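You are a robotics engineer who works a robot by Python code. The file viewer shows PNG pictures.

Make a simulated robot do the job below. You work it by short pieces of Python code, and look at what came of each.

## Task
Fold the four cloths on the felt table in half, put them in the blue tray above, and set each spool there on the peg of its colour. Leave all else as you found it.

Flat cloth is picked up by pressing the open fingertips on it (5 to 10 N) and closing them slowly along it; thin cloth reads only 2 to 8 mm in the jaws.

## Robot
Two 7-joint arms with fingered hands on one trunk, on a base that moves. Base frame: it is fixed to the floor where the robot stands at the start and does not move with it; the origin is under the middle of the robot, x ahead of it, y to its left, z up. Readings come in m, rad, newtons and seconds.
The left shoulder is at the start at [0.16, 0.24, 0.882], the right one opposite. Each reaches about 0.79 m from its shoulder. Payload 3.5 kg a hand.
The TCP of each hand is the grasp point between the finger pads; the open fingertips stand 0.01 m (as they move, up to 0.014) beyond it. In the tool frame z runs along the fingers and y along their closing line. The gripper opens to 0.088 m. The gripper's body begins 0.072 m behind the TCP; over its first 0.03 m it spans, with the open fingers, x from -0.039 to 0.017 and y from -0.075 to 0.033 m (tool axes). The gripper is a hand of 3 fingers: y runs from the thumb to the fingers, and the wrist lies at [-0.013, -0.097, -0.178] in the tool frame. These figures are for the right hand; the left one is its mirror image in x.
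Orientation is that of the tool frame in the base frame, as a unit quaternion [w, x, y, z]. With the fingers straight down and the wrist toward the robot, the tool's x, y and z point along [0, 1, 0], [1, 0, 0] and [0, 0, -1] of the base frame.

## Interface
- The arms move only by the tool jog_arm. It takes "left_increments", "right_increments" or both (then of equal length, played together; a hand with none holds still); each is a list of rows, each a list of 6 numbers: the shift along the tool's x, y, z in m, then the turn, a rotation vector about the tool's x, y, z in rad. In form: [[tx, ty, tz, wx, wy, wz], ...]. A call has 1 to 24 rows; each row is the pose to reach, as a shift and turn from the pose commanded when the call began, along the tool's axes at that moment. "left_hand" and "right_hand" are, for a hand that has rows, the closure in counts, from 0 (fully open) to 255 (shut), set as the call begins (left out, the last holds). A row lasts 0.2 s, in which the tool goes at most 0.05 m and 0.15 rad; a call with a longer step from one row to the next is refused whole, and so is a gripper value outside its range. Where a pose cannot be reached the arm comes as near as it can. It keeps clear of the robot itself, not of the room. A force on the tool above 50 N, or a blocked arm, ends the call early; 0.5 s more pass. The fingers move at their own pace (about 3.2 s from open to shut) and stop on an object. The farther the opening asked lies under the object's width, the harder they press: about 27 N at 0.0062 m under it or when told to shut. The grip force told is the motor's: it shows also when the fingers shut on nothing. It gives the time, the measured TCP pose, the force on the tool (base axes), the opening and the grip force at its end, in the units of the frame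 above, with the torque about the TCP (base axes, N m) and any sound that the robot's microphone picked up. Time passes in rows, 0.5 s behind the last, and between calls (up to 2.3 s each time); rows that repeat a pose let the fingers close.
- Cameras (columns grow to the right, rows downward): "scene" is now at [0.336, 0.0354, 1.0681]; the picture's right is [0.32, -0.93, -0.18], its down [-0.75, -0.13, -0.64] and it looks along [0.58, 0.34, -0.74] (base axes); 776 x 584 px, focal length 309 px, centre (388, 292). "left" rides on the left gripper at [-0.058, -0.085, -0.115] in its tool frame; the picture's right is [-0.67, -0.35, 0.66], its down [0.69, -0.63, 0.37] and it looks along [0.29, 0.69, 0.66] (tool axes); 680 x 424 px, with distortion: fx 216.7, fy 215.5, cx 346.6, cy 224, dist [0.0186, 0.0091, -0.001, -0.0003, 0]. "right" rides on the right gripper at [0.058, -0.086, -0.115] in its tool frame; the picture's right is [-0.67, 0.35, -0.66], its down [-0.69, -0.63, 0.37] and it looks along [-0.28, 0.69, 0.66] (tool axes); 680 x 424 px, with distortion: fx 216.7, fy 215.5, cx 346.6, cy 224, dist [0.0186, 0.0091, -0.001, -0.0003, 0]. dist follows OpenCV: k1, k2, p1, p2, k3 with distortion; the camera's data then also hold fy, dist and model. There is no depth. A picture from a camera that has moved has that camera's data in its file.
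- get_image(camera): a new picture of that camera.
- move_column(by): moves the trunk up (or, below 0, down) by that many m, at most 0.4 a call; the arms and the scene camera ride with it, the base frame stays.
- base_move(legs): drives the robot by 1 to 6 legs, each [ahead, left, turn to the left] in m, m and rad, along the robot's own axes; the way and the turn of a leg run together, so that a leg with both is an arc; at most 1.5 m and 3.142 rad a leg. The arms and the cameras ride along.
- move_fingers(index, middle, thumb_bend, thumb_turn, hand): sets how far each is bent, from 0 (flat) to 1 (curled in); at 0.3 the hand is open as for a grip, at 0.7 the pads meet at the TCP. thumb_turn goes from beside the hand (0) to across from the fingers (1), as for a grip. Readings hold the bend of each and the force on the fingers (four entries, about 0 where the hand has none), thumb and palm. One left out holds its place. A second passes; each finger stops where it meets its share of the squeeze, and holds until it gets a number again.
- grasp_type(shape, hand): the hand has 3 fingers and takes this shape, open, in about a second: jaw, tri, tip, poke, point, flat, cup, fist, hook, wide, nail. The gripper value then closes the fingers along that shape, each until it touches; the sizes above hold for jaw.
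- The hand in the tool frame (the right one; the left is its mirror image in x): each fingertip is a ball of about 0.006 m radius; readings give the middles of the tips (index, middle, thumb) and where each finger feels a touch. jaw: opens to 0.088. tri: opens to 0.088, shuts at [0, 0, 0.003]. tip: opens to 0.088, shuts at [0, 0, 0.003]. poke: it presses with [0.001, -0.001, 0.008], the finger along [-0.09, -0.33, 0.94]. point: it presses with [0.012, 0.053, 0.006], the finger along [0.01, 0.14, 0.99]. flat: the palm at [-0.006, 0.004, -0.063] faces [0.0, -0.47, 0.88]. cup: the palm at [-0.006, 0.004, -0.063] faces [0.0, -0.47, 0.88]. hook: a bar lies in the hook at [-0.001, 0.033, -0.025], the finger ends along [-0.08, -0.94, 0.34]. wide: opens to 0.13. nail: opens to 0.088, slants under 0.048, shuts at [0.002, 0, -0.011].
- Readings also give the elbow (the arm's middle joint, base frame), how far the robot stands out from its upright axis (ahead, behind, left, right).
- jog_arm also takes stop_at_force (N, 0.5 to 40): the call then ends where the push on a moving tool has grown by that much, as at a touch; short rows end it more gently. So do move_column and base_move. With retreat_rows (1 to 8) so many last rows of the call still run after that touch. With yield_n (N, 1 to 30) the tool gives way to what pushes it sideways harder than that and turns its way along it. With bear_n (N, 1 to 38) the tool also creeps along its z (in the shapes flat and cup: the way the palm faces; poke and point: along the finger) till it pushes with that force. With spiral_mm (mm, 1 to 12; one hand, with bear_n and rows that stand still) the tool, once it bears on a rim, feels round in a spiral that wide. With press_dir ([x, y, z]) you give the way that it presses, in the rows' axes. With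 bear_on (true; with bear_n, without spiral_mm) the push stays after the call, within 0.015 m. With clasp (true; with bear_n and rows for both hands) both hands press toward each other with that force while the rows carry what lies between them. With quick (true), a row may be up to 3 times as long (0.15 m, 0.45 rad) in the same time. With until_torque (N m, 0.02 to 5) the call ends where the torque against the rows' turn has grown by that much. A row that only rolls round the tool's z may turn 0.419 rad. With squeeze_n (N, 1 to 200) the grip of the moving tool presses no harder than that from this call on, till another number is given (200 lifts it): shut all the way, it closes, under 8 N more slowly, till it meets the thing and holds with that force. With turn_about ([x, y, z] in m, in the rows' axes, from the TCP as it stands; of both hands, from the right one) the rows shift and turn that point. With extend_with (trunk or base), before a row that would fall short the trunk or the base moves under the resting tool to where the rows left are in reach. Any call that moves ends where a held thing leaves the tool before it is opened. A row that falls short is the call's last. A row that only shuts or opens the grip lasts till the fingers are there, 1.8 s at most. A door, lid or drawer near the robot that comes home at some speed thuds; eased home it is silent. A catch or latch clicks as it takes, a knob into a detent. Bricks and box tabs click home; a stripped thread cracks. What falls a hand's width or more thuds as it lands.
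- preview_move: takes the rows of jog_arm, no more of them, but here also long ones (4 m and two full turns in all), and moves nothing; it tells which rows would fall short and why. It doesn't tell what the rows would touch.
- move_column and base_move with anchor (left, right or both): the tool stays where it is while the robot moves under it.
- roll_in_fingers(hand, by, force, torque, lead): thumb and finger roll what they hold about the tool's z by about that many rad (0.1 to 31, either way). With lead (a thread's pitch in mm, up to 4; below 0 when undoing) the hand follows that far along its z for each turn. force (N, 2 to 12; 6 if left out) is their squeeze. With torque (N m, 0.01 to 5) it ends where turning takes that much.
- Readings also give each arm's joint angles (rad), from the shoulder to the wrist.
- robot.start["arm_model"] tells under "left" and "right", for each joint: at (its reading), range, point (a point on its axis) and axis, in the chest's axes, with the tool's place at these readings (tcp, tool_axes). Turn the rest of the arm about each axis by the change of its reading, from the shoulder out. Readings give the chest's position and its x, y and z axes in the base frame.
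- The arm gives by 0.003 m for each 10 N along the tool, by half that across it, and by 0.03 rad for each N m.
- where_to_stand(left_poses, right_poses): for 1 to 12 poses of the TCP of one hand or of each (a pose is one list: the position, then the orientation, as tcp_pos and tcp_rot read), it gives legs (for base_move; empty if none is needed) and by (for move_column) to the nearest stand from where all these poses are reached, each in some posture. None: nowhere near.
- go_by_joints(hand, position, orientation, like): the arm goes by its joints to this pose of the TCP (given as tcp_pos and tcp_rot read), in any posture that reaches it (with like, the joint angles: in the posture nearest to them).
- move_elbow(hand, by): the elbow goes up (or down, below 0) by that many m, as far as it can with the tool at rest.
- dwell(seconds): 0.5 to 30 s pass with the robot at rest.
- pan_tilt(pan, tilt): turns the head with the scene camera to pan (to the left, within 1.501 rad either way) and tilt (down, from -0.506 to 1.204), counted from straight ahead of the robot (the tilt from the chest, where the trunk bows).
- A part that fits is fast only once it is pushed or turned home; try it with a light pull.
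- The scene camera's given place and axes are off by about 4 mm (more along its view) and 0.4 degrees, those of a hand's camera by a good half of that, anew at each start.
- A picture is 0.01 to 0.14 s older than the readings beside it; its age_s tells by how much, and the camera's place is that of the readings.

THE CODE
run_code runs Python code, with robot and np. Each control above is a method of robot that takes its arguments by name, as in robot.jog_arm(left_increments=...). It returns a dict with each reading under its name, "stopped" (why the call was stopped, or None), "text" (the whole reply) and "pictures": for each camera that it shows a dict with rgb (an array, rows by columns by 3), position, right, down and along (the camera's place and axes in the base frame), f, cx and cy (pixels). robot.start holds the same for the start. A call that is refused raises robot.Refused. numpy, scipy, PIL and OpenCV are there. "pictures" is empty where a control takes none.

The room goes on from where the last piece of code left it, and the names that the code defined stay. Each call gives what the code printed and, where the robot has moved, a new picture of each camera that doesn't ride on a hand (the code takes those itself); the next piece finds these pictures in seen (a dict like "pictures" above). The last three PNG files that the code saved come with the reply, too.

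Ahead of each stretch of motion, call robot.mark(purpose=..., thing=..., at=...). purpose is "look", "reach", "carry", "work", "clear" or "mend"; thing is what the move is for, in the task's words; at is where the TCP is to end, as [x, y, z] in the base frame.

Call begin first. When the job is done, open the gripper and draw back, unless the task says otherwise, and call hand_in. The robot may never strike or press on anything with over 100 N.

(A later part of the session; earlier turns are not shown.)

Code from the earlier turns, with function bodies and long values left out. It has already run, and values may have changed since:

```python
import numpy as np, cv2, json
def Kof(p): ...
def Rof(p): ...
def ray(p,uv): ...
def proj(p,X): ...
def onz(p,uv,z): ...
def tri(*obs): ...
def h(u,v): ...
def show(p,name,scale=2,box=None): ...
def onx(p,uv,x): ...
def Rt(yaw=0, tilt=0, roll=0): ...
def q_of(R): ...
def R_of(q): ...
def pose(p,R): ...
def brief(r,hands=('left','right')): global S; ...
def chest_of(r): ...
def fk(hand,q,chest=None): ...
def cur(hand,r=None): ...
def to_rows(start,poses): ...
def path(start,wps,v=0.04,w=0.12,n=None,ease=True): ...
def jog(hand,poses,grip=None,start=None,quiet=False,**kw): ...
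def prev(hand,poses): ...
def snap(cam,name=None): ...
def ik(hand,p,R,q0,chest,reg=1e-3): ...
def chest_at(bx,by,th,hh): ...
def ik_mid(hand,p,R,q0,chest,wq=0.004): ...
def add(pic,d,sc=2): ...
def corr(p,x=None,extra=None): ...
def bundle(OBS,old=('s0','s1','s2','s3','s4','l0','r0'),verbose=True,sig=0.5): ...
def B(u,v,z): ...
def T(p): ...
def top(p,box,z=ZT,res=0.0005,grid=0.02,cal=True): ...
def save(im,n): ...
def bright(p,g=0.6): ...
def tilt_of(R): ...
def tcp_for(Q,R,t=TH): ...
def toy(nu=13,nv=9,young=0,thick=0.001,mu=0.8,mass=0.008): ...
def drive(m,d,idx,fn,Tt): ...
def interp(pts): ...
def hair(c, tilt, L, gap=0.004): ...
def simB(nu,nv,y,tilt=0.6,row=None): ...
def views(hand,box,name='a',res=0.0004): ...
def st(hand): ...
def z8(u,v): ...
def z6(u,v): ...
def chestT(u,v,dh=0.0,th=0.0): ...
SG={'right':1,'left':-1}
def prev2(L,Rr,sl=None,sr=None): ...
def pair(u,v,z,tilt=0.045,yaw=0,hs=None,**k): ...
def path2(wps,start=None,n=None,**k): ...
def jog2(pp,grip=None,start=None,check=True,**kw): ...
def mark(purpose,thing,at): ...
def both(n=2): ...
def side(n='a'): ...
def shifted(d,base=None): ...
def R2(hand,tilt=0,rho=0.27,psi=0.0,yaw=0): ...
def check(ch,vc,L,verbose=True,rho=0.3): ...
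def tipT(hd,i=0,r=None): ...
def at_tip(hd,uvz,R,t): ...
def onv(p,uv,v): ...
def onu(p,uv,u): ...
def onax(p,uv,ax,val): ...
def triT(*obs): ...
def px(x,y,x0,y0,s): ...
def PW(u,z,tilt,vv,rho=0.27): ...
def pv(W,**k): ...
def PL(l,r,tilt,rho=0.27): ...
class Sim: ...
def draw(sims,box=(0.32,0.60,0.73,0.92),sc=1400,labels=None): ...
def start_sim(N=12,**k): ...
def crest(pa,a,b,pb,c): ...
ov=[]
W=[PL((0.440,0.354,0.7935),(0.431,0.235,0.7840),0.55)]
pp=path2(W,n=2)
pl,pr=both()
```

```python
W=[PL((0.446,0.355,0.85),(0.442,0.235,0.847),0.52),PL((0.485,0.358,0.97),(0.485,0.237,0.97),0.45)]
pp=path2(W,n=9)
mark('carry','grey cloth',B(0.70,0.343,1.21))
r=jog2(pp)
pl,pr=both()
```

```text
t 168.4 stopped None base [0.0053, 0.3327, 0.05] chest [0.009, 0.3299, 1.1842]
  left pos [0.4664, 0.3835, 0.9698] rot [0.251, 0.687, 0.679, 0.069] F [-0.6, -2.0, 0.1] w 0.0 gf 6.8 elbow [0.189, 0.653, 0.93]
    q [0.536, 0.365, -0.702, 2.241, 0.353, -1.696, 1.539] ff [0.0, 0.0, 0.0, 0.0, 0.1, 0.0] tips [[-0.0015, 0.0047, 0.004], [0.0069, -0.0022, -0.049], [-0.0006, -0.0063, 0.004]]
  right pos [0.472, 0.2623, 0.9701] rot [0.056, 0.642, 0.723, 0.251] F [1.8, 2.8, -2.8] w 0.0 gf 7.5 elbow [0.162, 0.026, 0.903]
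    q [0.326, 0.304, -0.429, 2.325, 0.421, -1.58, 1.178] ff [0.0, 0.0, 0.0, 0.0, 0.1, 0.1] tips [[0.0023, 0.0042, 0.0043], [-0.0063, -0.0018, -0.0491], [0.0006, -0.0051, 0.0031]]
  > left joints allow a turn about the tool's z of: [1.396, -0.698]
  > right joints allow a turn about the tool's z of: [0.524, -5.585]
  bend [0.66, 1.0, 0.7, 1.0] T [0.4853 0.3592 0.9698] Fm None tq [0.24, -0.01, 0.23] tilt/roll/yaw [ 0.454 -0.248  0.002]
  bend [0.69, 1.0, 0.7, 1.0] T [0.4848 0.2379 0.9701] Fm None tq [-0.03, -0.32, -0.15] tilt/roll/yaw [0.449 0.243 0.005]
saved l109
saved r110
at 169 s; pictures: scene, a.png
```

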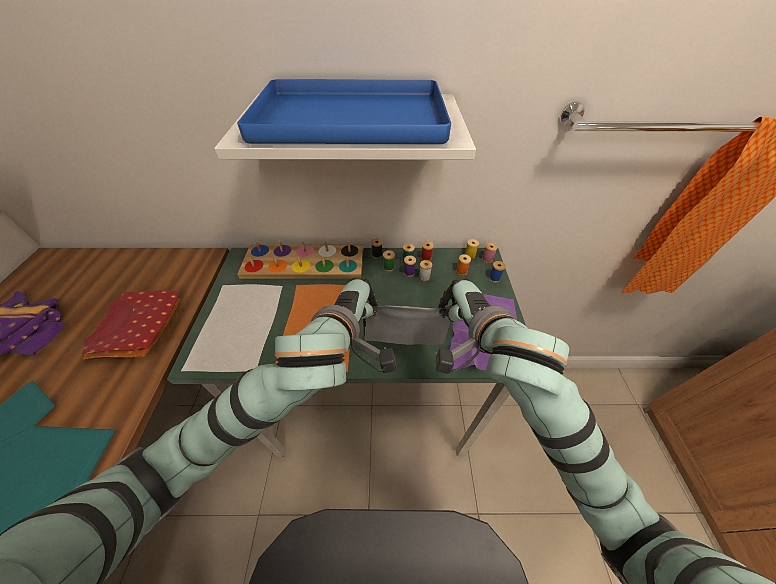

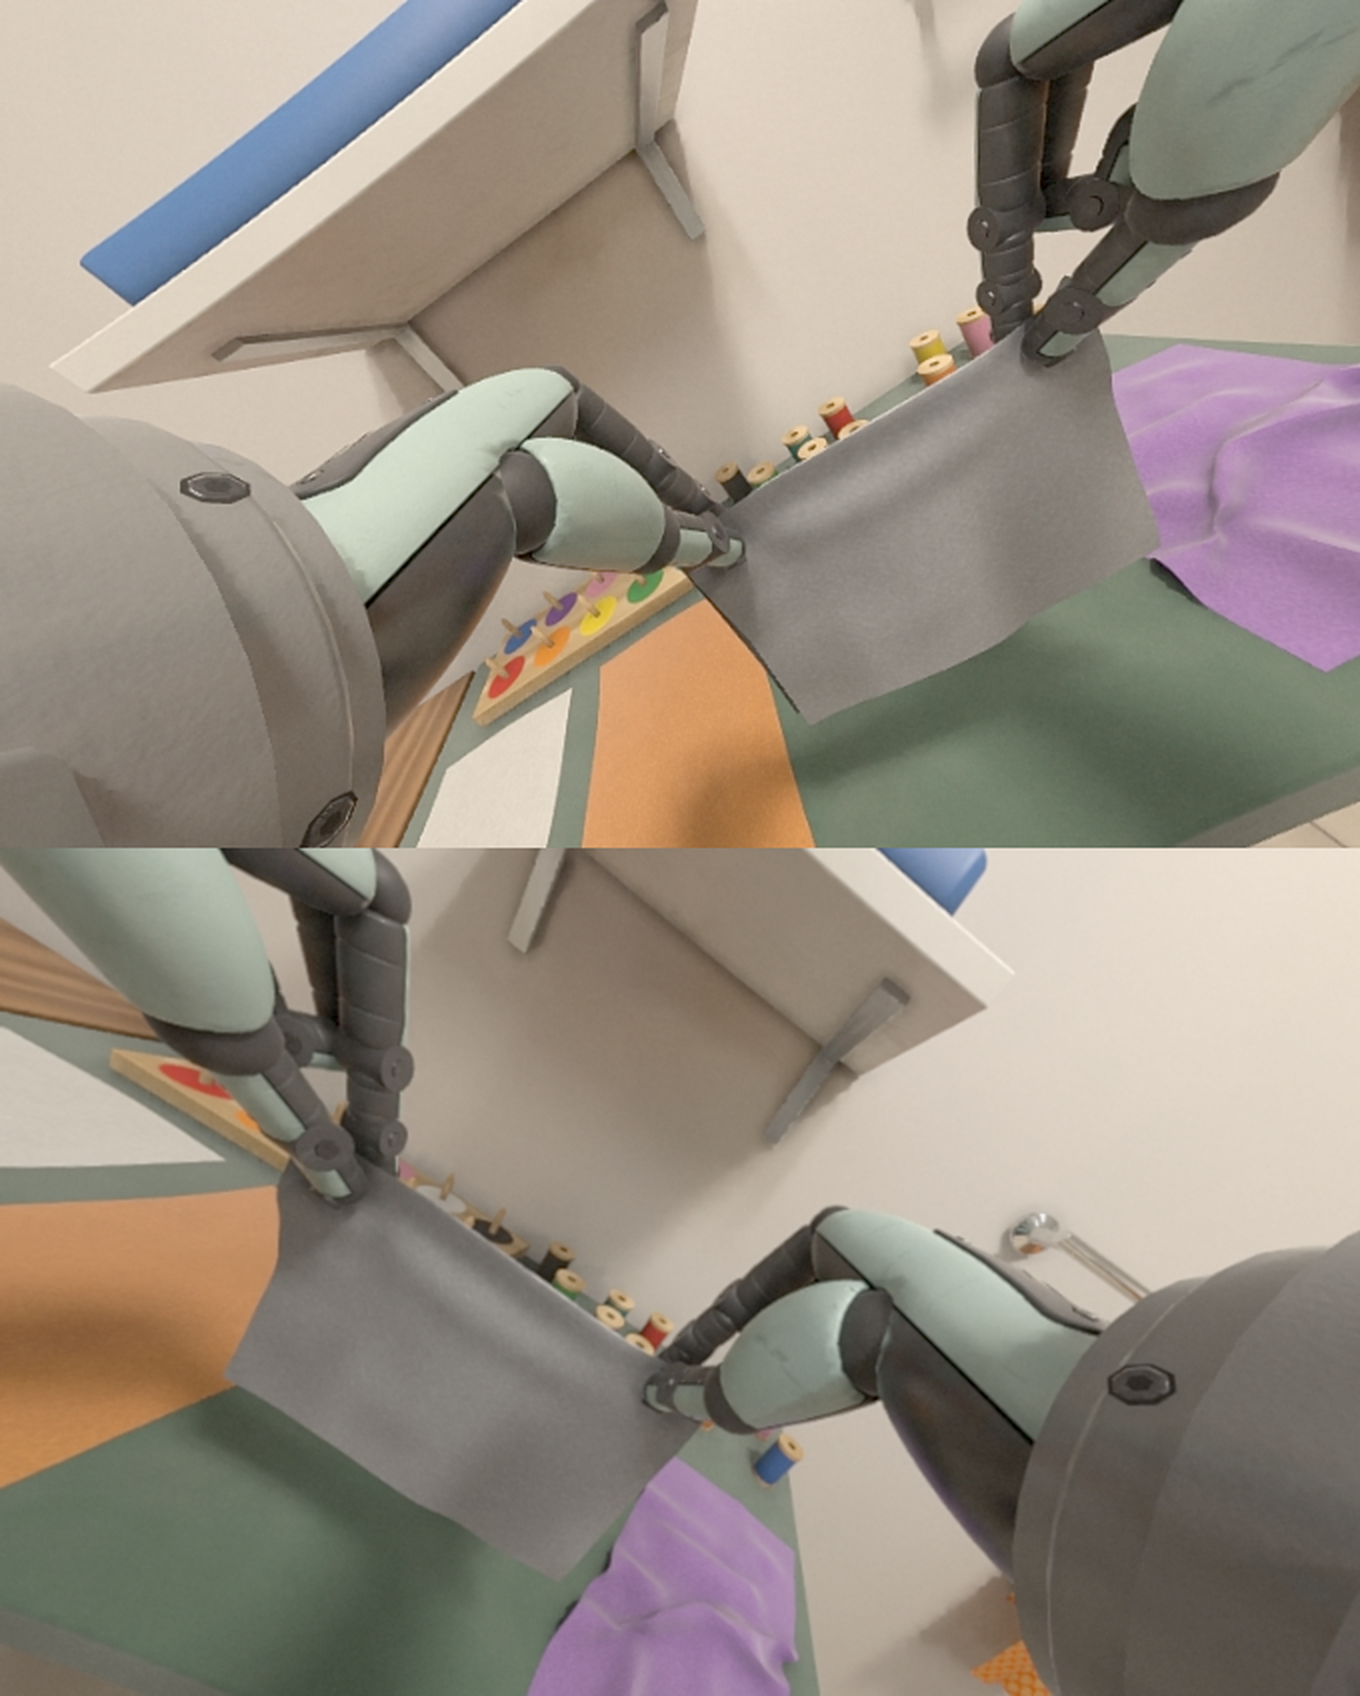

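```python
print(triT((pl,h(808,723)),(pr,h(224,1377-848))),triT((pl,h(1160,547)),(pr,h(556,1580-848))))
LTab=[((0.47,0.795),-0.1),((0.43,0.792),-0.1),((0.437,0.765),1.0),((0.4375,0.792),1.1),((0.40,0.83),0.9),((0.37,0.86),0.6),((0.45,0.88),-0.2),((0.55,0.80),-0.6)]
LT=[((0.50,1.0),0.5),((0.53,1.34),0.7),((0.815,1.335),0.85),((0.815,1.30),0.85),((0.76,1.235),0.5),((0.705,1.207),0.15)]
for ub in (0.02,0.04):
  for vb in (0.41,0.45,0.49):
    print(ub,vb,'orange',check(chestT(ub,vb,0),0.499,LTab,verbose=False,rho=0.27),'tray',check(chestT(ub,vb,0),0.403,LT,verbose=False,rho=0.27))
check(chestT(0.03,0.45,0),0.403,LT,rho=0.27)
```

```text
(array([0.4902, 0.3811, 0.8534]), [array([0.9, 1.6]), array([ 1.8, -1.4])]) (array([0.484 , 0.2219, 0.8525]), [array([0.4, 0.3]), array([ 0.2, -0.4])])
0.02 0.41 orange 0.147 tray 0.244
0.02 0.45 orange 0.174 tray -0.003
0.02 0.49 orange 0.223 tray -0.014
0.04 0.41 orange 0.113 tray 0.179
0.04 0.45 orange 0.141 tray 0.129
0.04 0.49 orange 0.191 tray 0.101
  right (0.5, 1.0) 0.5 [ 0.47  0.54 -0.5   2.35  0.5  -1.6   1.42] 0.0001 0.16 elbow [0.21 0.08 0.94] wrist [0.33 0.29 1.1 ]
  right (0.53, 1.34) 0.7 [ 1.5   0.91 -0.44  2.11  1.37 -1.97  1.79] 0.0001 0.4 elbow [0.35 0.06 1.22] wrist [0.35 0.29 1.41]
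  right (0.815, 1.335) 0.85 [ 1.73  0.56 -0.75  0.77  0.86 -0.7   0.85] 0.0001 0.73 elbow [0.39 0.18 1.25] wrist [0.62 0.29 1.37]
  right (0.815, 1.3) 0.85 [ 1.64  0.57 -0.73  0.87  0.76 -0.69  0.94] 0.0 0.83 elbow [0.39 0.17 1.23] wrist [0.62 0.29 1.34]
  right (0.76, 1.235) 0.5 [ 1.56  0.66 -0.73  1.12  1.1  -1.16  1.1 ] 0.0 1.06 elbow [0.38 0.14 1.21] wrist [0.59 0.29 1.34]
  right (0.705, 1.207) 0.15 [ 1.61  0.69 -0.76  1.15  1.5  -1.54  1.24] 0.0 1.1 elbow [0.38 0.13 1.23] wrist [0.58 0.29 1.36]
  left (0.5, 1.0) 0.5 [ 0.61  0.29 -0.69  2.21  0.35 -1.75  1.52] 0.0001 0.3 elbow [0.25 0.74 0.93] wrist [0.33 0.52 1.1 ]
  left (0.53, 1.34) 0.7 [ 1.58  0.53 -0.48  1.99  1.24 -2.22  1.88] 0.0001 0.53 elbow [0.39 0.73 1.21] wrist [0.35 0.52 1.41]
  left (0.815, 1.335) 0.85 [ 1.88  0.32 -0.84  0.48  0.77 -0.62  0.96] 0.0004 0.45 elbow [0.38 0.64 1.28] wrist [0.62 0.52 1.37]
  left (0.815, 1.3) 0.85 [ 1.78  0.36 -0.85  0.64  0.64 -0.66  1.11] 0.0 0.61 elbow [0.39 0.66 1.25] wrist [0.62 0.52 1.34]
  left (0.76, 1.235) 0.5 [ 1.68  0.45 -0.8   0.96  1.   -1.15  1.21] 0.0 0.86 elbow [0.39 0.69 1.23] wrist [0.59 0.52 1.34]
  left (0.705, 1.207) 0.15 [ 1.7   0.47 -0.78  0.99  1.39 -1.54  1.32] 0.0 0.87 elbow [0.39 0.69 1.24] wrist [0.58 0.52 1.36]
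at 169 s; pictures: none, as the robot has not moved
```

```python
mark('carry','grey cloth',B(0.70,0.343,1.21))
r=brief(robot.base_move(legs=[[0.012,0.115,0]]))
print(T([*r['robot x, y, heading'][:2],0]))
sp=T(cur('left')[0])[1]-T(cur('right')[0])[1]; print(sp)
vt={'left':0.403+0.0605,'right':0.403-0.0605}
W=[PW(0.515,1.15,0.55,vt),PW(0.56,1.325,0.7,vt),PW(0.68,1.36,0.8,vt),PW(0.79,1.335,0.85,vt),PW(0.822,1.315,0.85,vt)]
print(pv(W,v=0.035))
pp=path2(W,v=0.035)
for p,R in pp['right']: print(np.round(T(p),3),end=' ')
```

```text
t 170.4 stopped None base [0.0142, 0.4449, 0.051] chest [0.0146, 0.4474, 1.1842]
  left pos [0.4718, 0.5013, 0.9694] rot [0.251, 0.686, 0.68, 0.069] F [-0.6, -1.0, 0.9] w 0.0 gf 7.0 elbow [0.193, 0.769, 0.93]
    q [0.534, 0.367, -0.703, 2.241, 0.353, -1.695, 1.539] ff [0.0, 0.1, 0.0, 0.0, 0.1, 0.0] tips [[-0.0015, 0.0047, 0.004], [0.0069, -0.0022, -0.049], [-0.0006, -0.0063, 0.004]]
  right pos [0.4777, 0.3801, 0.9702] rot [0.057, 0.641, 0.723, 0.251] F [-0.2, 3.4, -1.2] w 0.0 gf 6.9 elbow [0.168, 0.142, 0.903]
    q [0.328, 0.302, -0.431, 2.325, 0.421, -1.58, 1.178] ff [0.1, 0.1, 0.0, 0.1, 0.0, 0.0] tips [[0.0023, 0.0042, 0.0043], [-0.0063, -0.0018, -0.0491], [0.0006, -0.0051, 0.0031]]
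[0.0369 0.4436 0.    ]
0.12134318313811582
(21, 'ok')
[0.497 0.353 0.991] [0.499 0.351 1.015] [0.501 0.348 1.04 ] [0.504 0.346 1.068] [0.508 0.344 1.098] [0.512 0.343 1.13 ] [0.517 0.342 1.163] [0.523 0.342 1.201] [0.53  0.342 1.242] [0.539 0.342 1.28 ] [0.55  0.342 1.311] [0.566 0.342 1.33 ] [0.595 0.343 1.344] [0.633 0.343 1.354] [0.67  0.343 1.36 ] [0.702 0.343 1.359] [0.732 0.342 1.353] [0.76  0.343 1.346] [0.784 0.343 1.337] [0.805 0.343 1.327] [0.822 0.343 1.315]
at 171 s; pictures: scene
```

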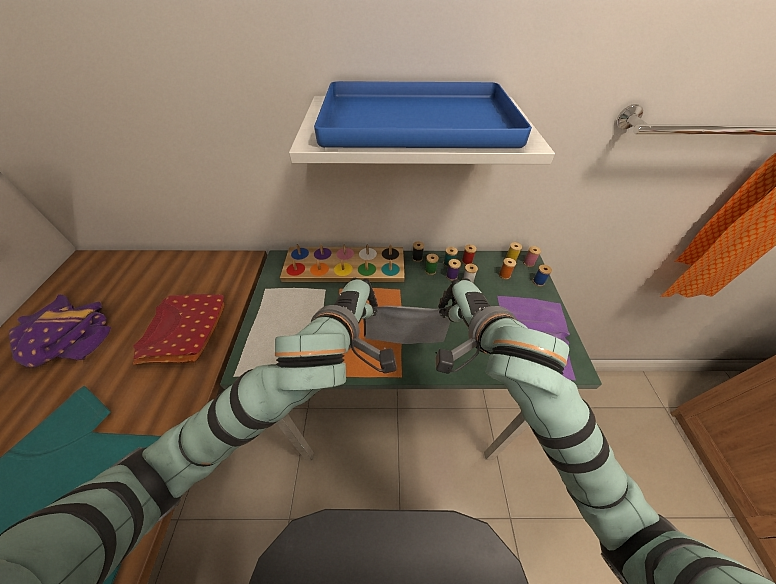

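```python
r=jog2(pp)
pl,pr=both()
rows=[]
for c,mu in ((0.016,0.6),(0.022,0.6),(0.022,1.2)):
    s=Sim([complex(0.824,1.315-0.117+0.124*i/6) for i in range(7)],c=c,mu=mu,L=0.124,boxes=[(0.6,0.9,1.16,1.181),(0.85,0.856,1.16,1.209),(0.64,0.645,1.16,1.209)]);s.stub=0.008;s.grip=(0.824,1.313,0.3);L=[]
    s.run([(0.817,1.296,0.3)],0.5,0);L.append(s.copy())
    s.run([(0.785,1.255,0.3)],0.6,0);L.append(s.copy())
    s.run([(0.745,1.222,0.3),(0.718,1.205,0.2)],1.0);L.append(s.copy());s.free();L.append(s.copy())
    rows.append(draw(L,box=(0.62,0.88,1.15,1.33),labels=['%.3f mu%.1f'%(c,mu)]*4))
save(np.vstack(rows),'b')
```

```text
t 178.3 stopped None base [0.0142, 0.4446, 0.049] chest [0.0174, 0.4449, 1.1834]
  left pos [0.797, 0.5023, 1.3155] rot [0.368, 0.662, 0.617, 0.214] F [-0.3, -2.0, -0.4] w 0.0 gf 7.4 elbow [0.361, 0.66, 1.236]
    q [1.733, 0.291, -0.478, 0.665, 0.499, -0.757, 0.902] ff [0.1, 0.0, 0.0, 0.0, 0.1, 0.0] tips [[-0.0015, 0.0047, 0.004], [0.0069, -0.0023, -0.0501], [-0.0006, -0.0063, 0.004]]
  right pos [0.8035, 0.382, 1.3143] rot [0.195, 0.583, 0.692, 0.379] F [0.8, 2.6, 0.6] w 0.0 gf 6.7 elbow [0.388, 0.22, 1.2]
    q [1.574, 0.384, -0.222, 0.864, 0.585, -0.855, 0.653] ff [0.0, 0.1, 0.0, 0.1, 0.1, 0.1] tips [[0.0023, 0.0042, 0.0043], [-0.0063, -0.0018, -0.0491], [-0.0005, -0.0059, 0.0023]]
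  > left joints allow a turn about the tool's z of: [0.175, -0.524]
  > right joints allow a turn about the tool's z of: [0.873, -0.349]
  bend [0.66, 1.0, 0.7, 1.0] T [0.8216 0.461  1.3155] Fm None tq [0.24, 0.09, 0.33] tilt/roll/yaw [ 0.85  -0.172 -0.002]
  bend [0.69, 1.0, 0.7, 1.0] T [0.8219 0.3405 1.3143] Fm None tq [0.07, -0.11, -0.1] tilt/roll/yaw [ 0.85   0.173 -0.   ]
saved l111
saved r112
at 178 s; pictures: scene, a.png, b.png
```

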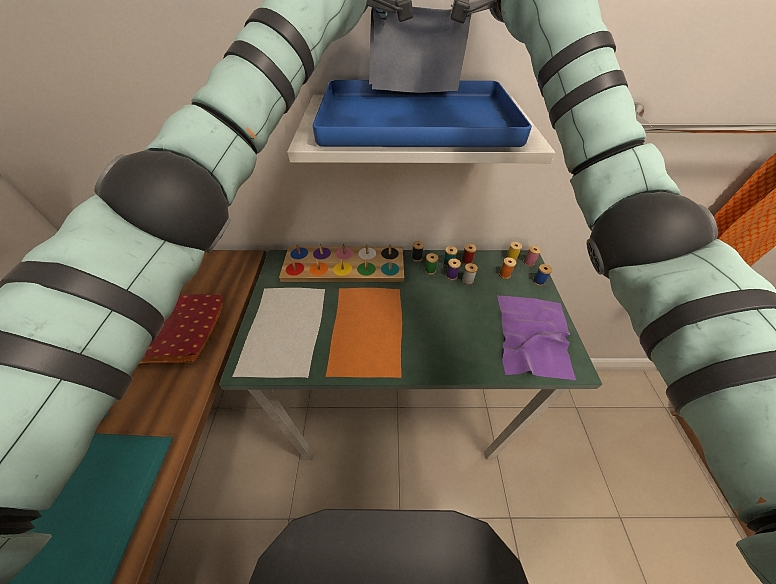

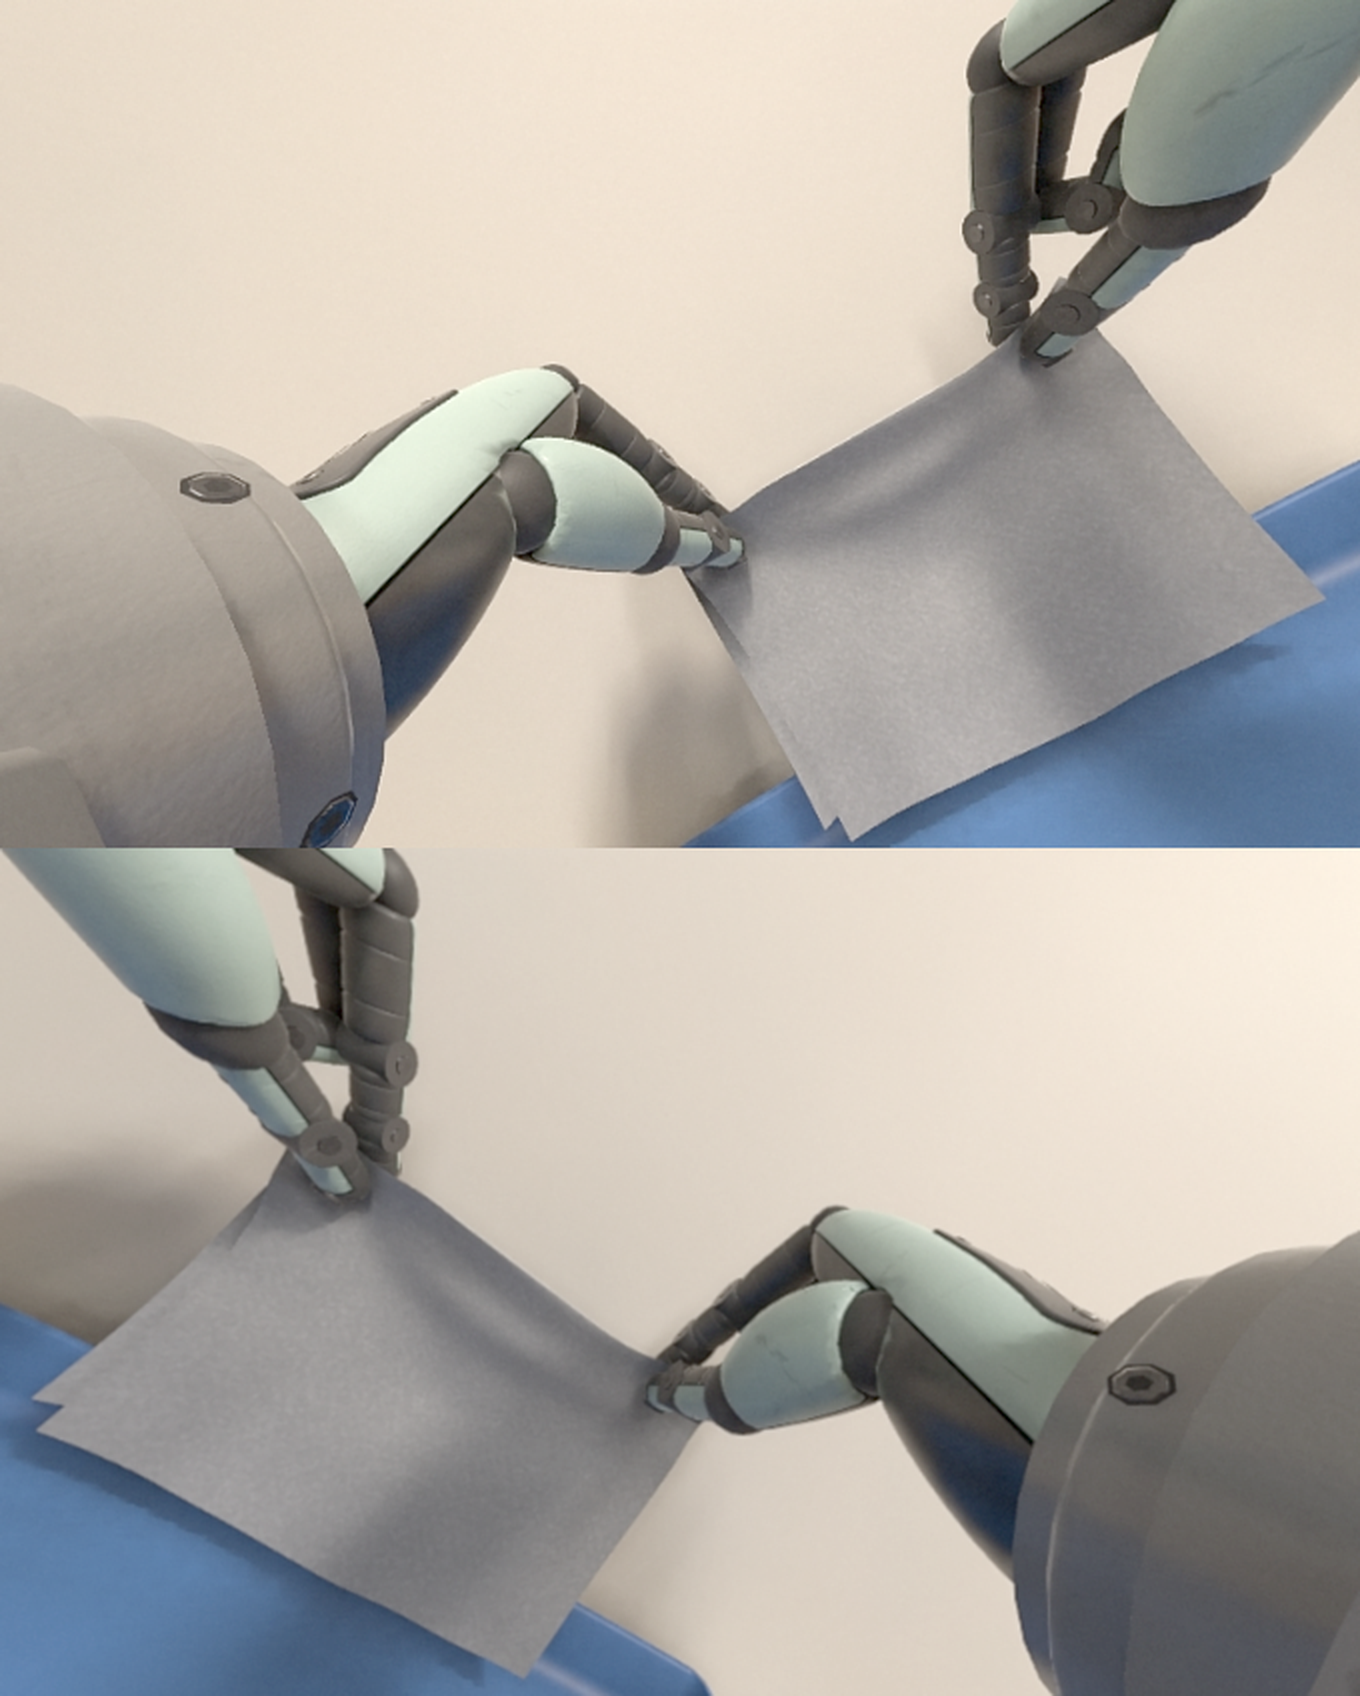

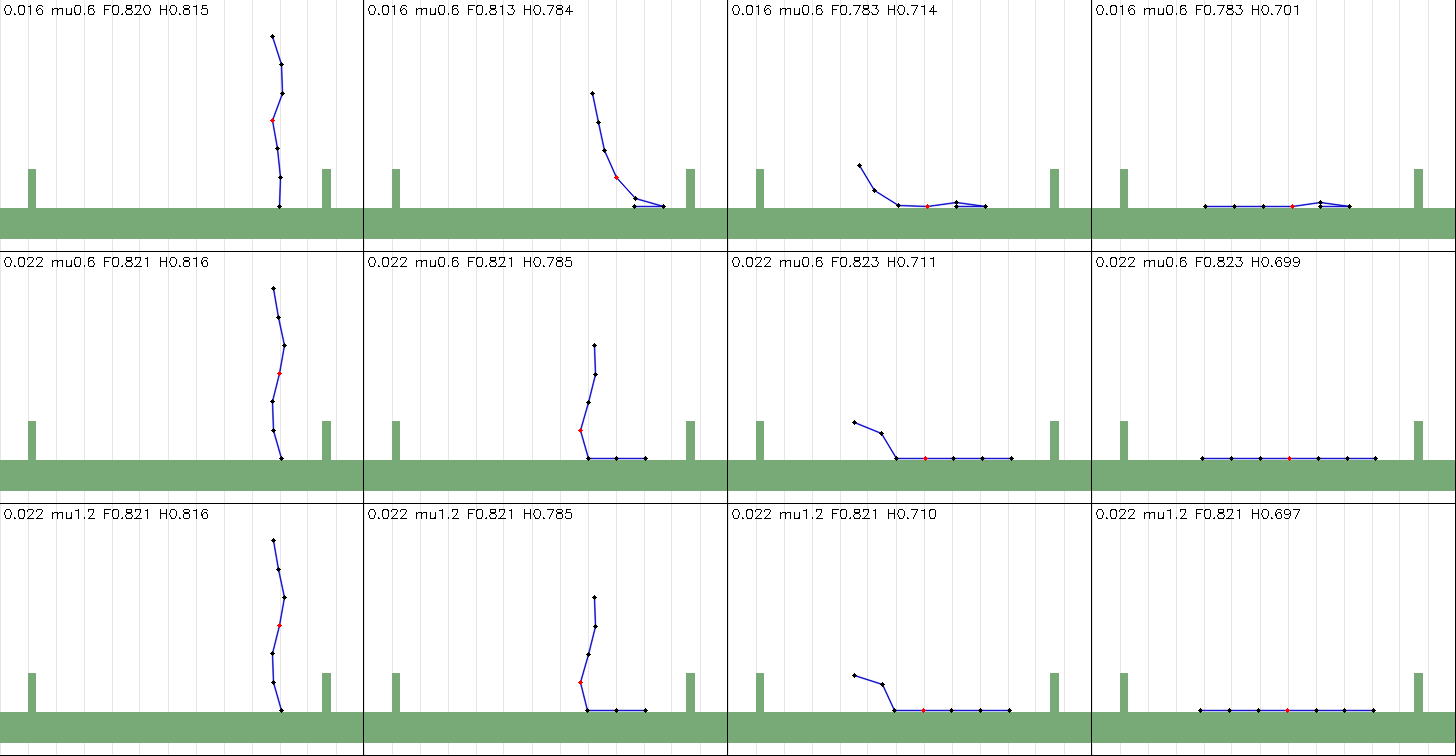

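```python
print(triT((pl,h(852,840)),(pr,h(38,1432-848))),triT((pl,h(825,828)),(pr,h(33,1399-848))),triT((pl,h(1325,598)),(pr,h(525,1676-848))))
def laytest(paths,zf=1.181):
    rows=[]
    for wps in paths:
        L=[];lab=[]
        for c,mu,dz in ((0.014,0.6,0),(0.016,1.2,0.006),(0.022,0.6,0.006),(0.022,1.2,0),(0.018,0.9,-0.006)):
            s=Sim([complex(0.826,1.315-0.117+0.124*i/6) for i in range(7)],c=c,mu=mu,L=0.124,boxes=[(0.6,0.9,1.16,zf+dz),(0.85,0.856,1.16,1.209),(0.64,0.645,1.16,1.209)]);s.stub=0.008;s.grip=(0.825,1.313,0.5)
            s.run([(0.825,1.313,0.5)],0.2,0.5);s.run(wps,2.2);L.append(s.copy());lab.append('%.3f mu%.1f'%(c,mu))
        rows.append(draw(L,box=(0.63,0.87,1.16,1.26),labels=lab))
    save(np.vstack(rows),'b')
laytest([[(0.820,1.300,0.5),(0.797,1.290,0.45),(0.770,1.265,0.4),(0.742,1.232,0.3),(0.718,1.205,0.2)],
         [(0.818,1.303,0.5),(0.790,1.290,0.45),(0.762,1.265,0.4),(0.735,1.232,0.3),(0.712,1.205,0.2)],
         [(0.815,1.303,0.5),(0.785,1.285,0.45),(0.757,1.258,0.4),(0.730,1.228,0.3),(0.708,1.205,0.2)]])
```

```text
(array([0.8253, 0.4831, 1.2007]), [array([-0.6, -1.3]), array([-1.9,  1. ])]) (array([0.8239, 0.4883, 1.2091]), [array([-0.5, -1.1]), array([-1.6,  0.8])]) (array([0.8264, 0.323 , 1.1993]), [array([-1.4, -0.9]), array([-0.5,  1. ])])
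at 178 s; pictures: b.png
```

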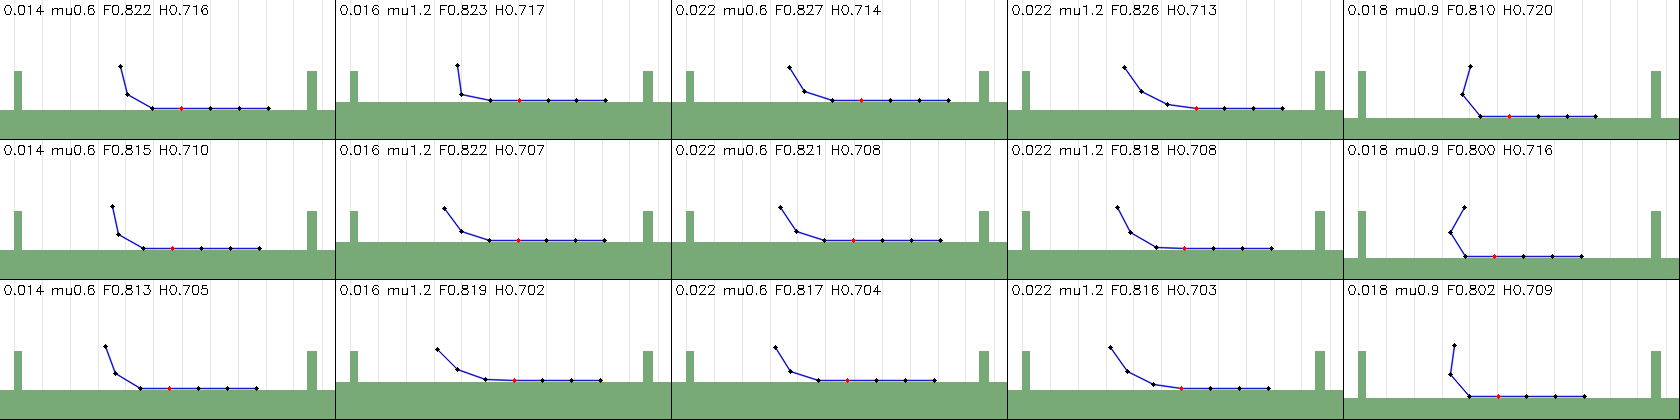

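```python
vt={'left':0.462,'right':0.3415}
W=[PW(0.818,1.301,0.8,vt),PW(0.788,1.286,0.68,vt),PW(0.757,1.258,0.5,vt),PW(0.728,1.228,0.32,vt),PW(0.704,1.206,0.2,vt)]
pp=path2(W,n=12)
mark('carry','grey cloth',W[-1]['right'][0])
r=jog2(pp)
pl,pr=both()
```

```text
t 181.5 stopped None base [0.0142, 0.4446, 0.049] chest [0.0166, 0.4449, 1.1845]
  left pos [0.6789, 0.4974, 1.2053] rot [0.168, 0.69, 0.704, -0.022] F [-0.5, 0.2, 1.0] w 0.0 gf 6.5 elbow [0.363, 0.686, 1.173]
    q [1.511, 0.298, -0.319, 1.164, 1.07, -1.805, 1.283] ff [0.0, 0.0, 0.0, 0.1, 0.1, 0.0] tips [[-0.0015, 0.0047, 0.004], [0.0069, -0.0023, -0.0501], [-0.0006, -0.0063, 0.004]]
  right pos [0.6854, 0.3774, 1.2062] rot [-0.03, 0.667, 0.726, 0.165] F [1.7, 1.5, -1.7] w 0.0 gf 6.9 elbow [0.383, 0.212, 1.147]
    q [1.401, 0.34, -0.087, 1.276, 1.08, -1.944, 1.148] ff [0.0, 0.0, 0.0, 0.0, 0.0, 0.0] tips [[0.0023, 0.0042, 0.0043], [-0.0063, -0.0018, -0.0491], [-0.0012, -0.0052, 0.0036]]
  > left joints allow a turn about the tool's z of: [1.222, -0.873]
  > right joints allow a turn about the tool's z of: [1.222, -1.222]
  bend [0.66, 1.0, 0.7, 1.0] T [0.7034 0.4621 1.2053] Fm None tq [0.24, 0.0, 0.11] tilt/roll/yaw [ 0.202 -0.27  -0.003]
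  bend [0.69, 1.0, 0.7, 1.0] T [0.7037 0.342  1.2062] Fm None tq [0.11, -0.21, 0.16] tilt/roll/yaw [0.201 0.267 0.006]
saved l113
saved r114
at 182 s; pictures: scene, a.png
```

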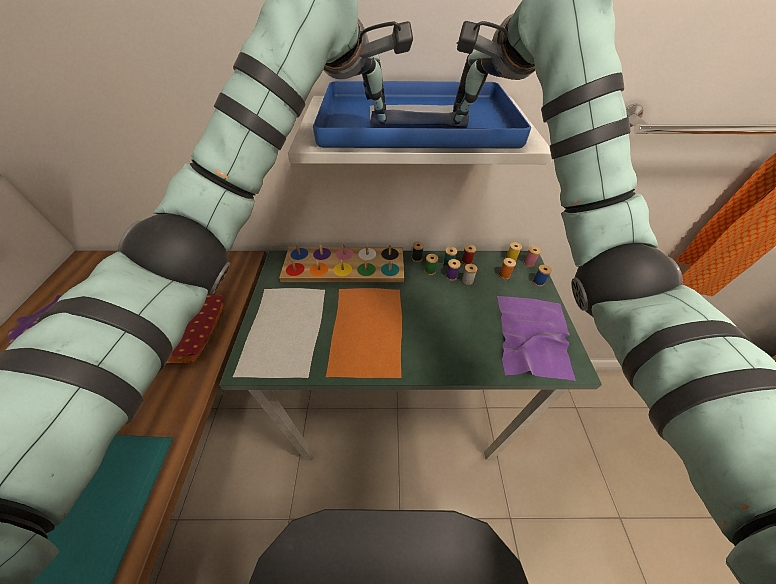

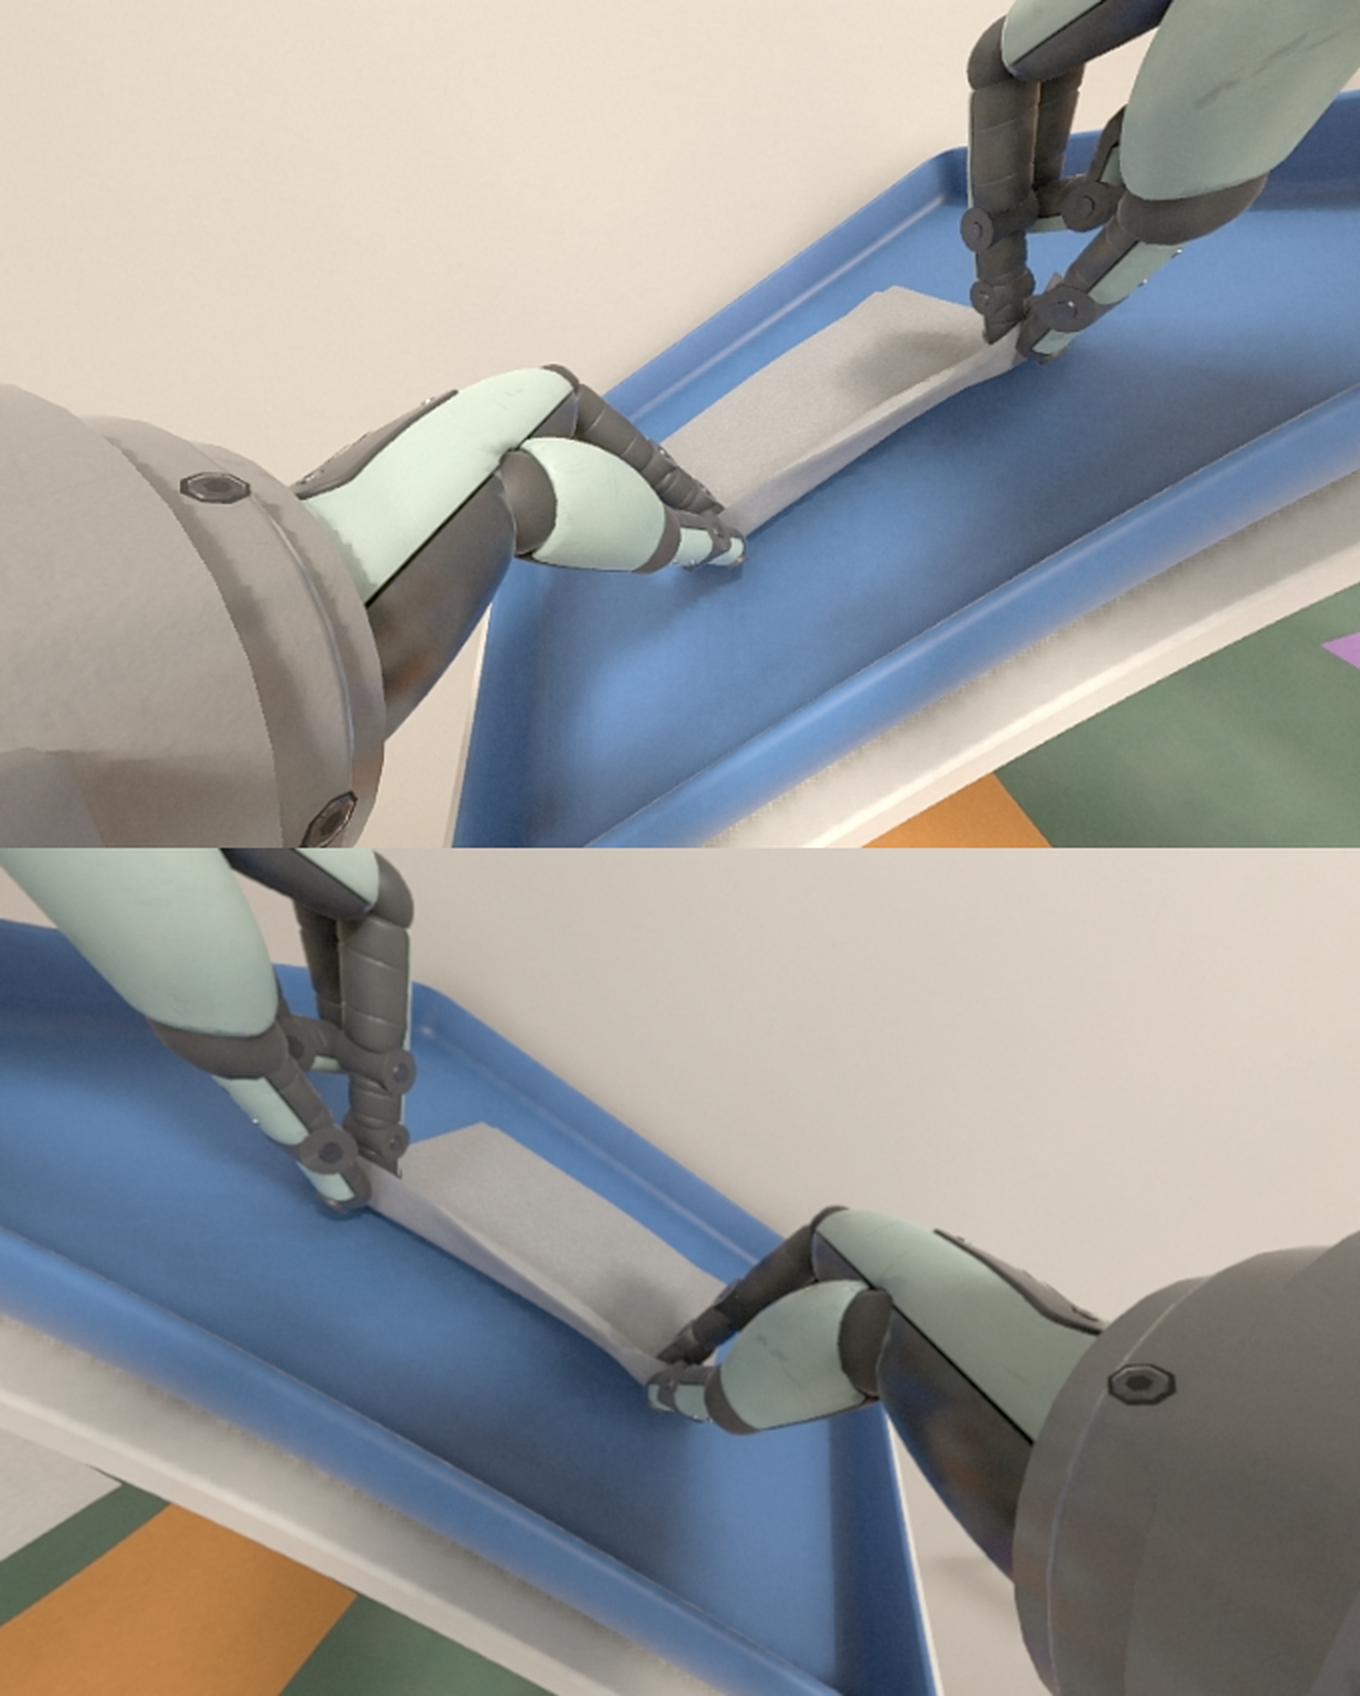

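```python
print(onax(pl,h(893,286),2,1.185),onax(pr,h(484,1122-848),2,1.185))
box=(0.62,0.87,0.28,0.52)
save(np.clip(255*(np.hstack([top(pl,box,z=1.184,res=0.0004),top(pr,box,z=1.184,res=0.0004)])/255.)**0.7,0,255).astype('u1'),'b')
show(np.vstack([bright(pl)[120:310,320:560],bright(pr)[120:310,140:380]]),'a',4.5)
```

```text
[0.8007 0.3244 1.185 ] [0.8033 0.4862 1.185 ]
at 182 s; pictures: b.png, a.png
```

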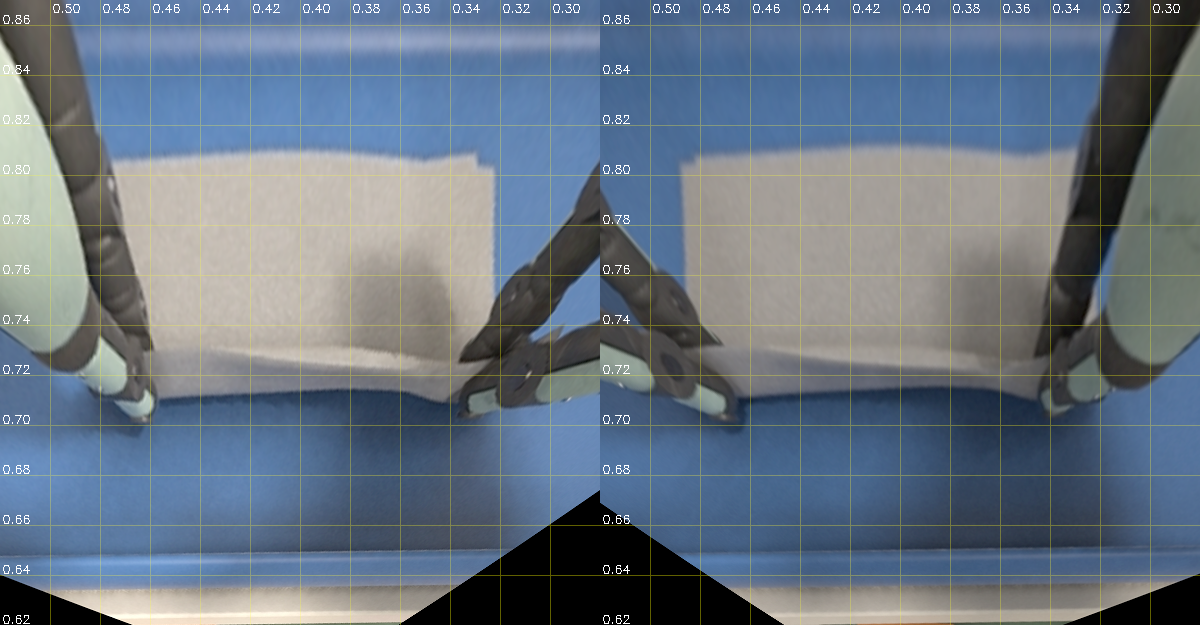

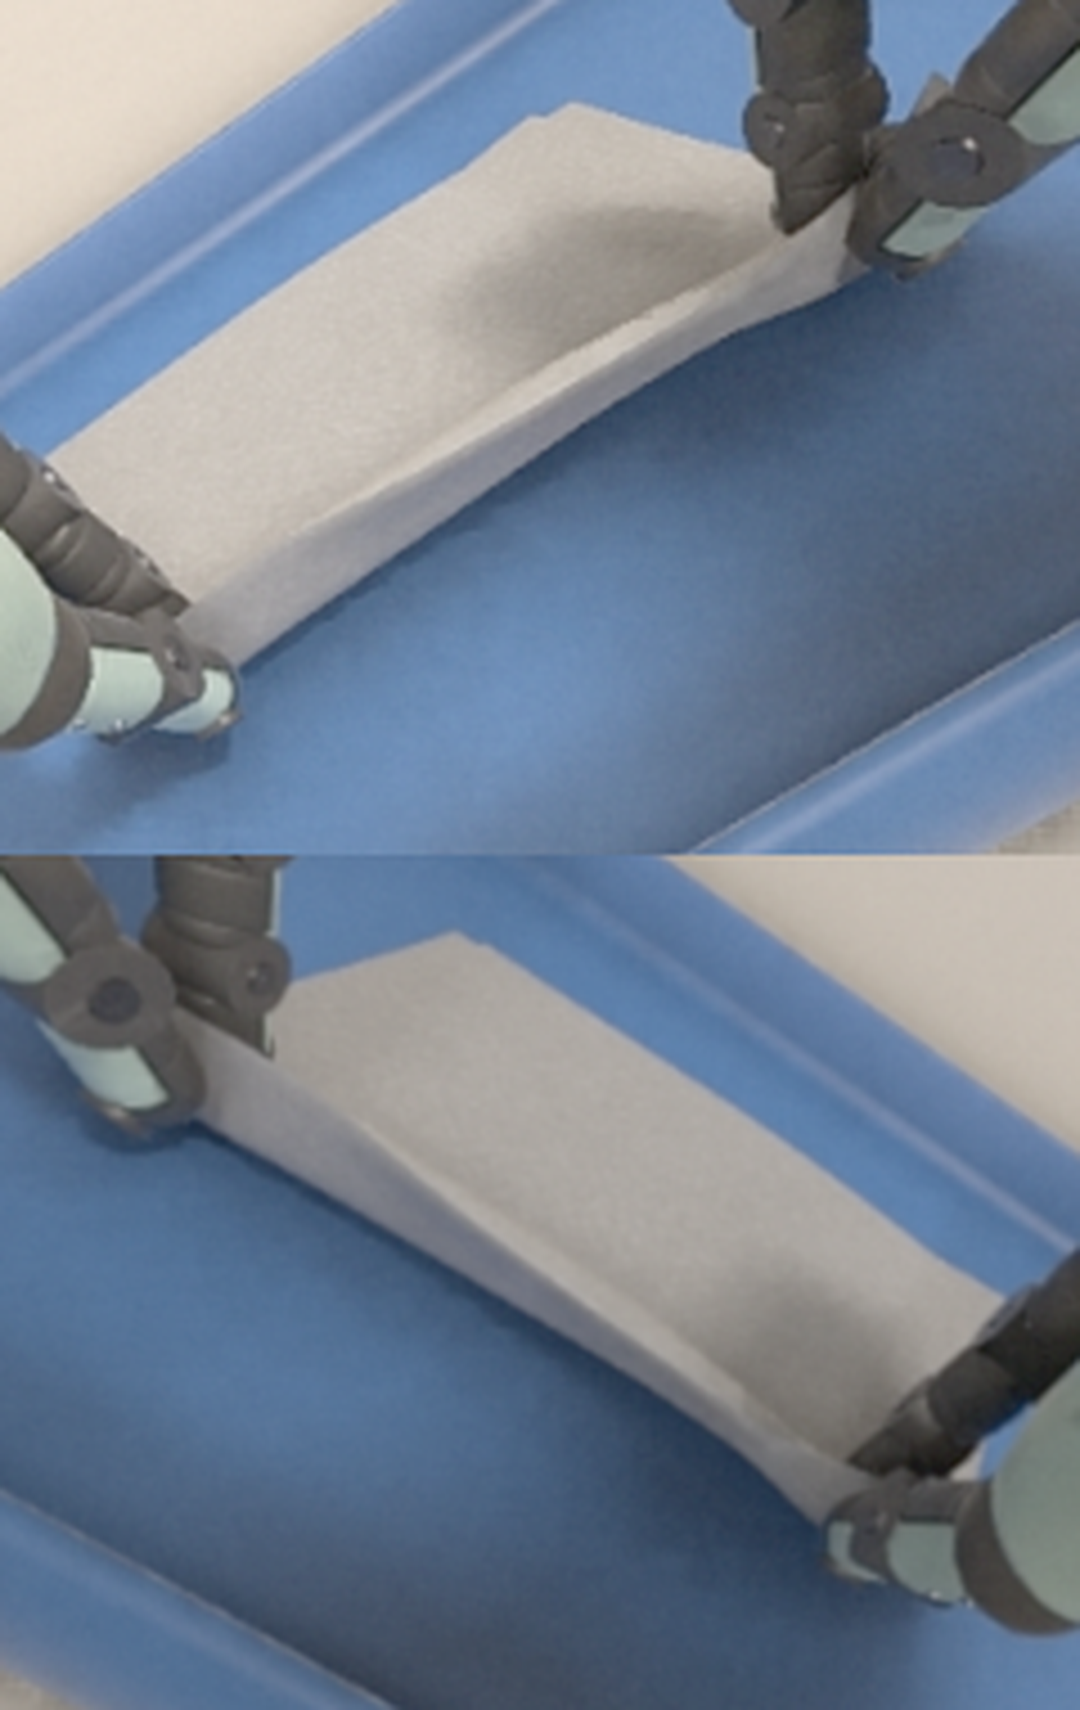

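```python
W=[PW(0.690,1.2025,0.08,vt)]
pp=path2(W,n=3)
mark('carry','grey cloth',W[-1]['right'][0])
r=jog2(pp)
W=[PW(0.688,1.208,0.05,vt),PW(0.684,1.228,0.05,vt),PW(0.66,1.262,0.15,vt)]
p1=path2(W[:1],n=3);p2=path2(W[1:],start=W[0],n=6)
pp={hd:p1[hd]+p2[hd] for hd in SG}
mark('clear','grey cloth',W[-1]['right'][0])
r=jog2(pp,grip=130)
pl,pr=both()
box=(0.62,0.87,0.28,0.52)
save(np.clip(255*(np.hstack([top(pl,box,z=1.184,res=0.0004),top(pr,box,z=1.184,res=0.0004)])/255.)**0.7,0,255).astype('u1'),'b')
```

```text
t 183.6 stopped None base [0.0142, 0.4446, 0.049] chest [0.0167, 0.4448, 1.1845]
  left pos [0.6661, 0.496, 1.203] rot [0.125, 0.687, 0.713, -0.063] F [0.1, -0.9, 1.2] w 0.0 gf 6.9 elbow [0.363, 0.677, 1.185]
    q [1.555, 0.279, -0.286, 1.098, 1.176, -1.944, 1.337] ff [0.0, 0.1, 0.0, 0.1, 0.1, 0.0] tips [[-0.0015, 0.0047, 0.004], [0.0069, -0.0023, -0.0501], [-0.0006, -0.0063, 0.004]]
  right pos [0.6719, 0.3755, 1.2023] rot [-0.071, 0.68, 0.719, 0.123] F [0.4, 2.3, 0.0] w 0.0 gf 7.3 elbow [0.385, 0.219, 1.156]
    q [1.436, 0.325, -0.056, 1.23, 1.182, -2.112, 1.248] ff [0.0, 0.0, 0.1, 0.0, 0.1, 0.1] tips [[0.0025, 0.0051, 0.0044], [-0.0063, -0.0018, -0.0491], [-0.0012, -0.0052, 0.0036]]
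  > left joints allow a turn about the tool's z of: [1.222, -0.873]
  > right joints allow a turn about the tool's z of: [1.222, -1.222]
  bend [0.66, 1.0, 0.7, 1.0] T [0.6905 0.4614 1.203 ] Fm None tq [0.27, 0.03, -0.06] tilt/roll/yaw [ 0.082 -0.268 -0.003]
  bend [0.69, 1.0, 0.7, 1.0] T [0.6902 0.3408 1.2023] Fm None tq [-0.11, -0.08, 0.08] tilt/roll/yaw [ 0.08   0.273 -0.006]
t 185.9 stopped None base [0.0142, 0.4446, 0.049] chest [0.0163, 0.4447, 1.1845]
  left pos [0.6355, 0.4958, 1.2626] rot [0.148, 0.686, 0.712, -0.038] F [-0.1, -1.0, -0.4] w 0.0431 gf 0.0 elbow [0.364, 0.678, 1.205]
    q [1.611, 0.298, -0.25, 1.227, 1.257, -2.129, 1.478] ff [0.0, 0.0, 0.0, 0.0, 0.0, 0.0] tips [[0.0005, 0.0276, 0.0031], [0.0077, -0.0027, -0.0402], [0.0001, -0.0276, 0.003]]
  right pos [0.6412, 0.374, 1.2629] rot [-0.049, 0.673, 0.724, 0.144] F [1.5, 3.2, -0.5] w 0.0428 gf 0.0 elbow [0.387, 0.222, 1.178]
    q [1.504, 0.335, -0.017, 1.339, 1.295, -2.311, 1.388] ff [0.1, 0.0, 0.0, 0.0, 0.0, 0.0] tips [[-0.0001, 0.028, 0.0037], [-0.0083, -0.0033, -0.0399], [-0.0001, -0.0276, 0.0028]]
  > left joints allow a turn about the tool's z of: [1.396, -1.047]
  > right joints allow a turn about the tool's z of: [1.396, -1.571]
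  bend [0.5, 0.93, 0.52, 1.0] T [0.6599 0.4628 1.2626] Fm None tq [0.33, -0.05, -0.01] tilt/roll/yaw [ 0.149 -0.266  0.006]
  bend [0.49, 0.93, 0.52, 1.0] T [0.6594 0.3408 1.2629] Fm None tq [-0.24, -0.05, -0.08] tilt/roll/yaw [0.143 0.268 0.002]
saved l115
saved r116
at 186 s; pictures: scene, a.png, b.png
```

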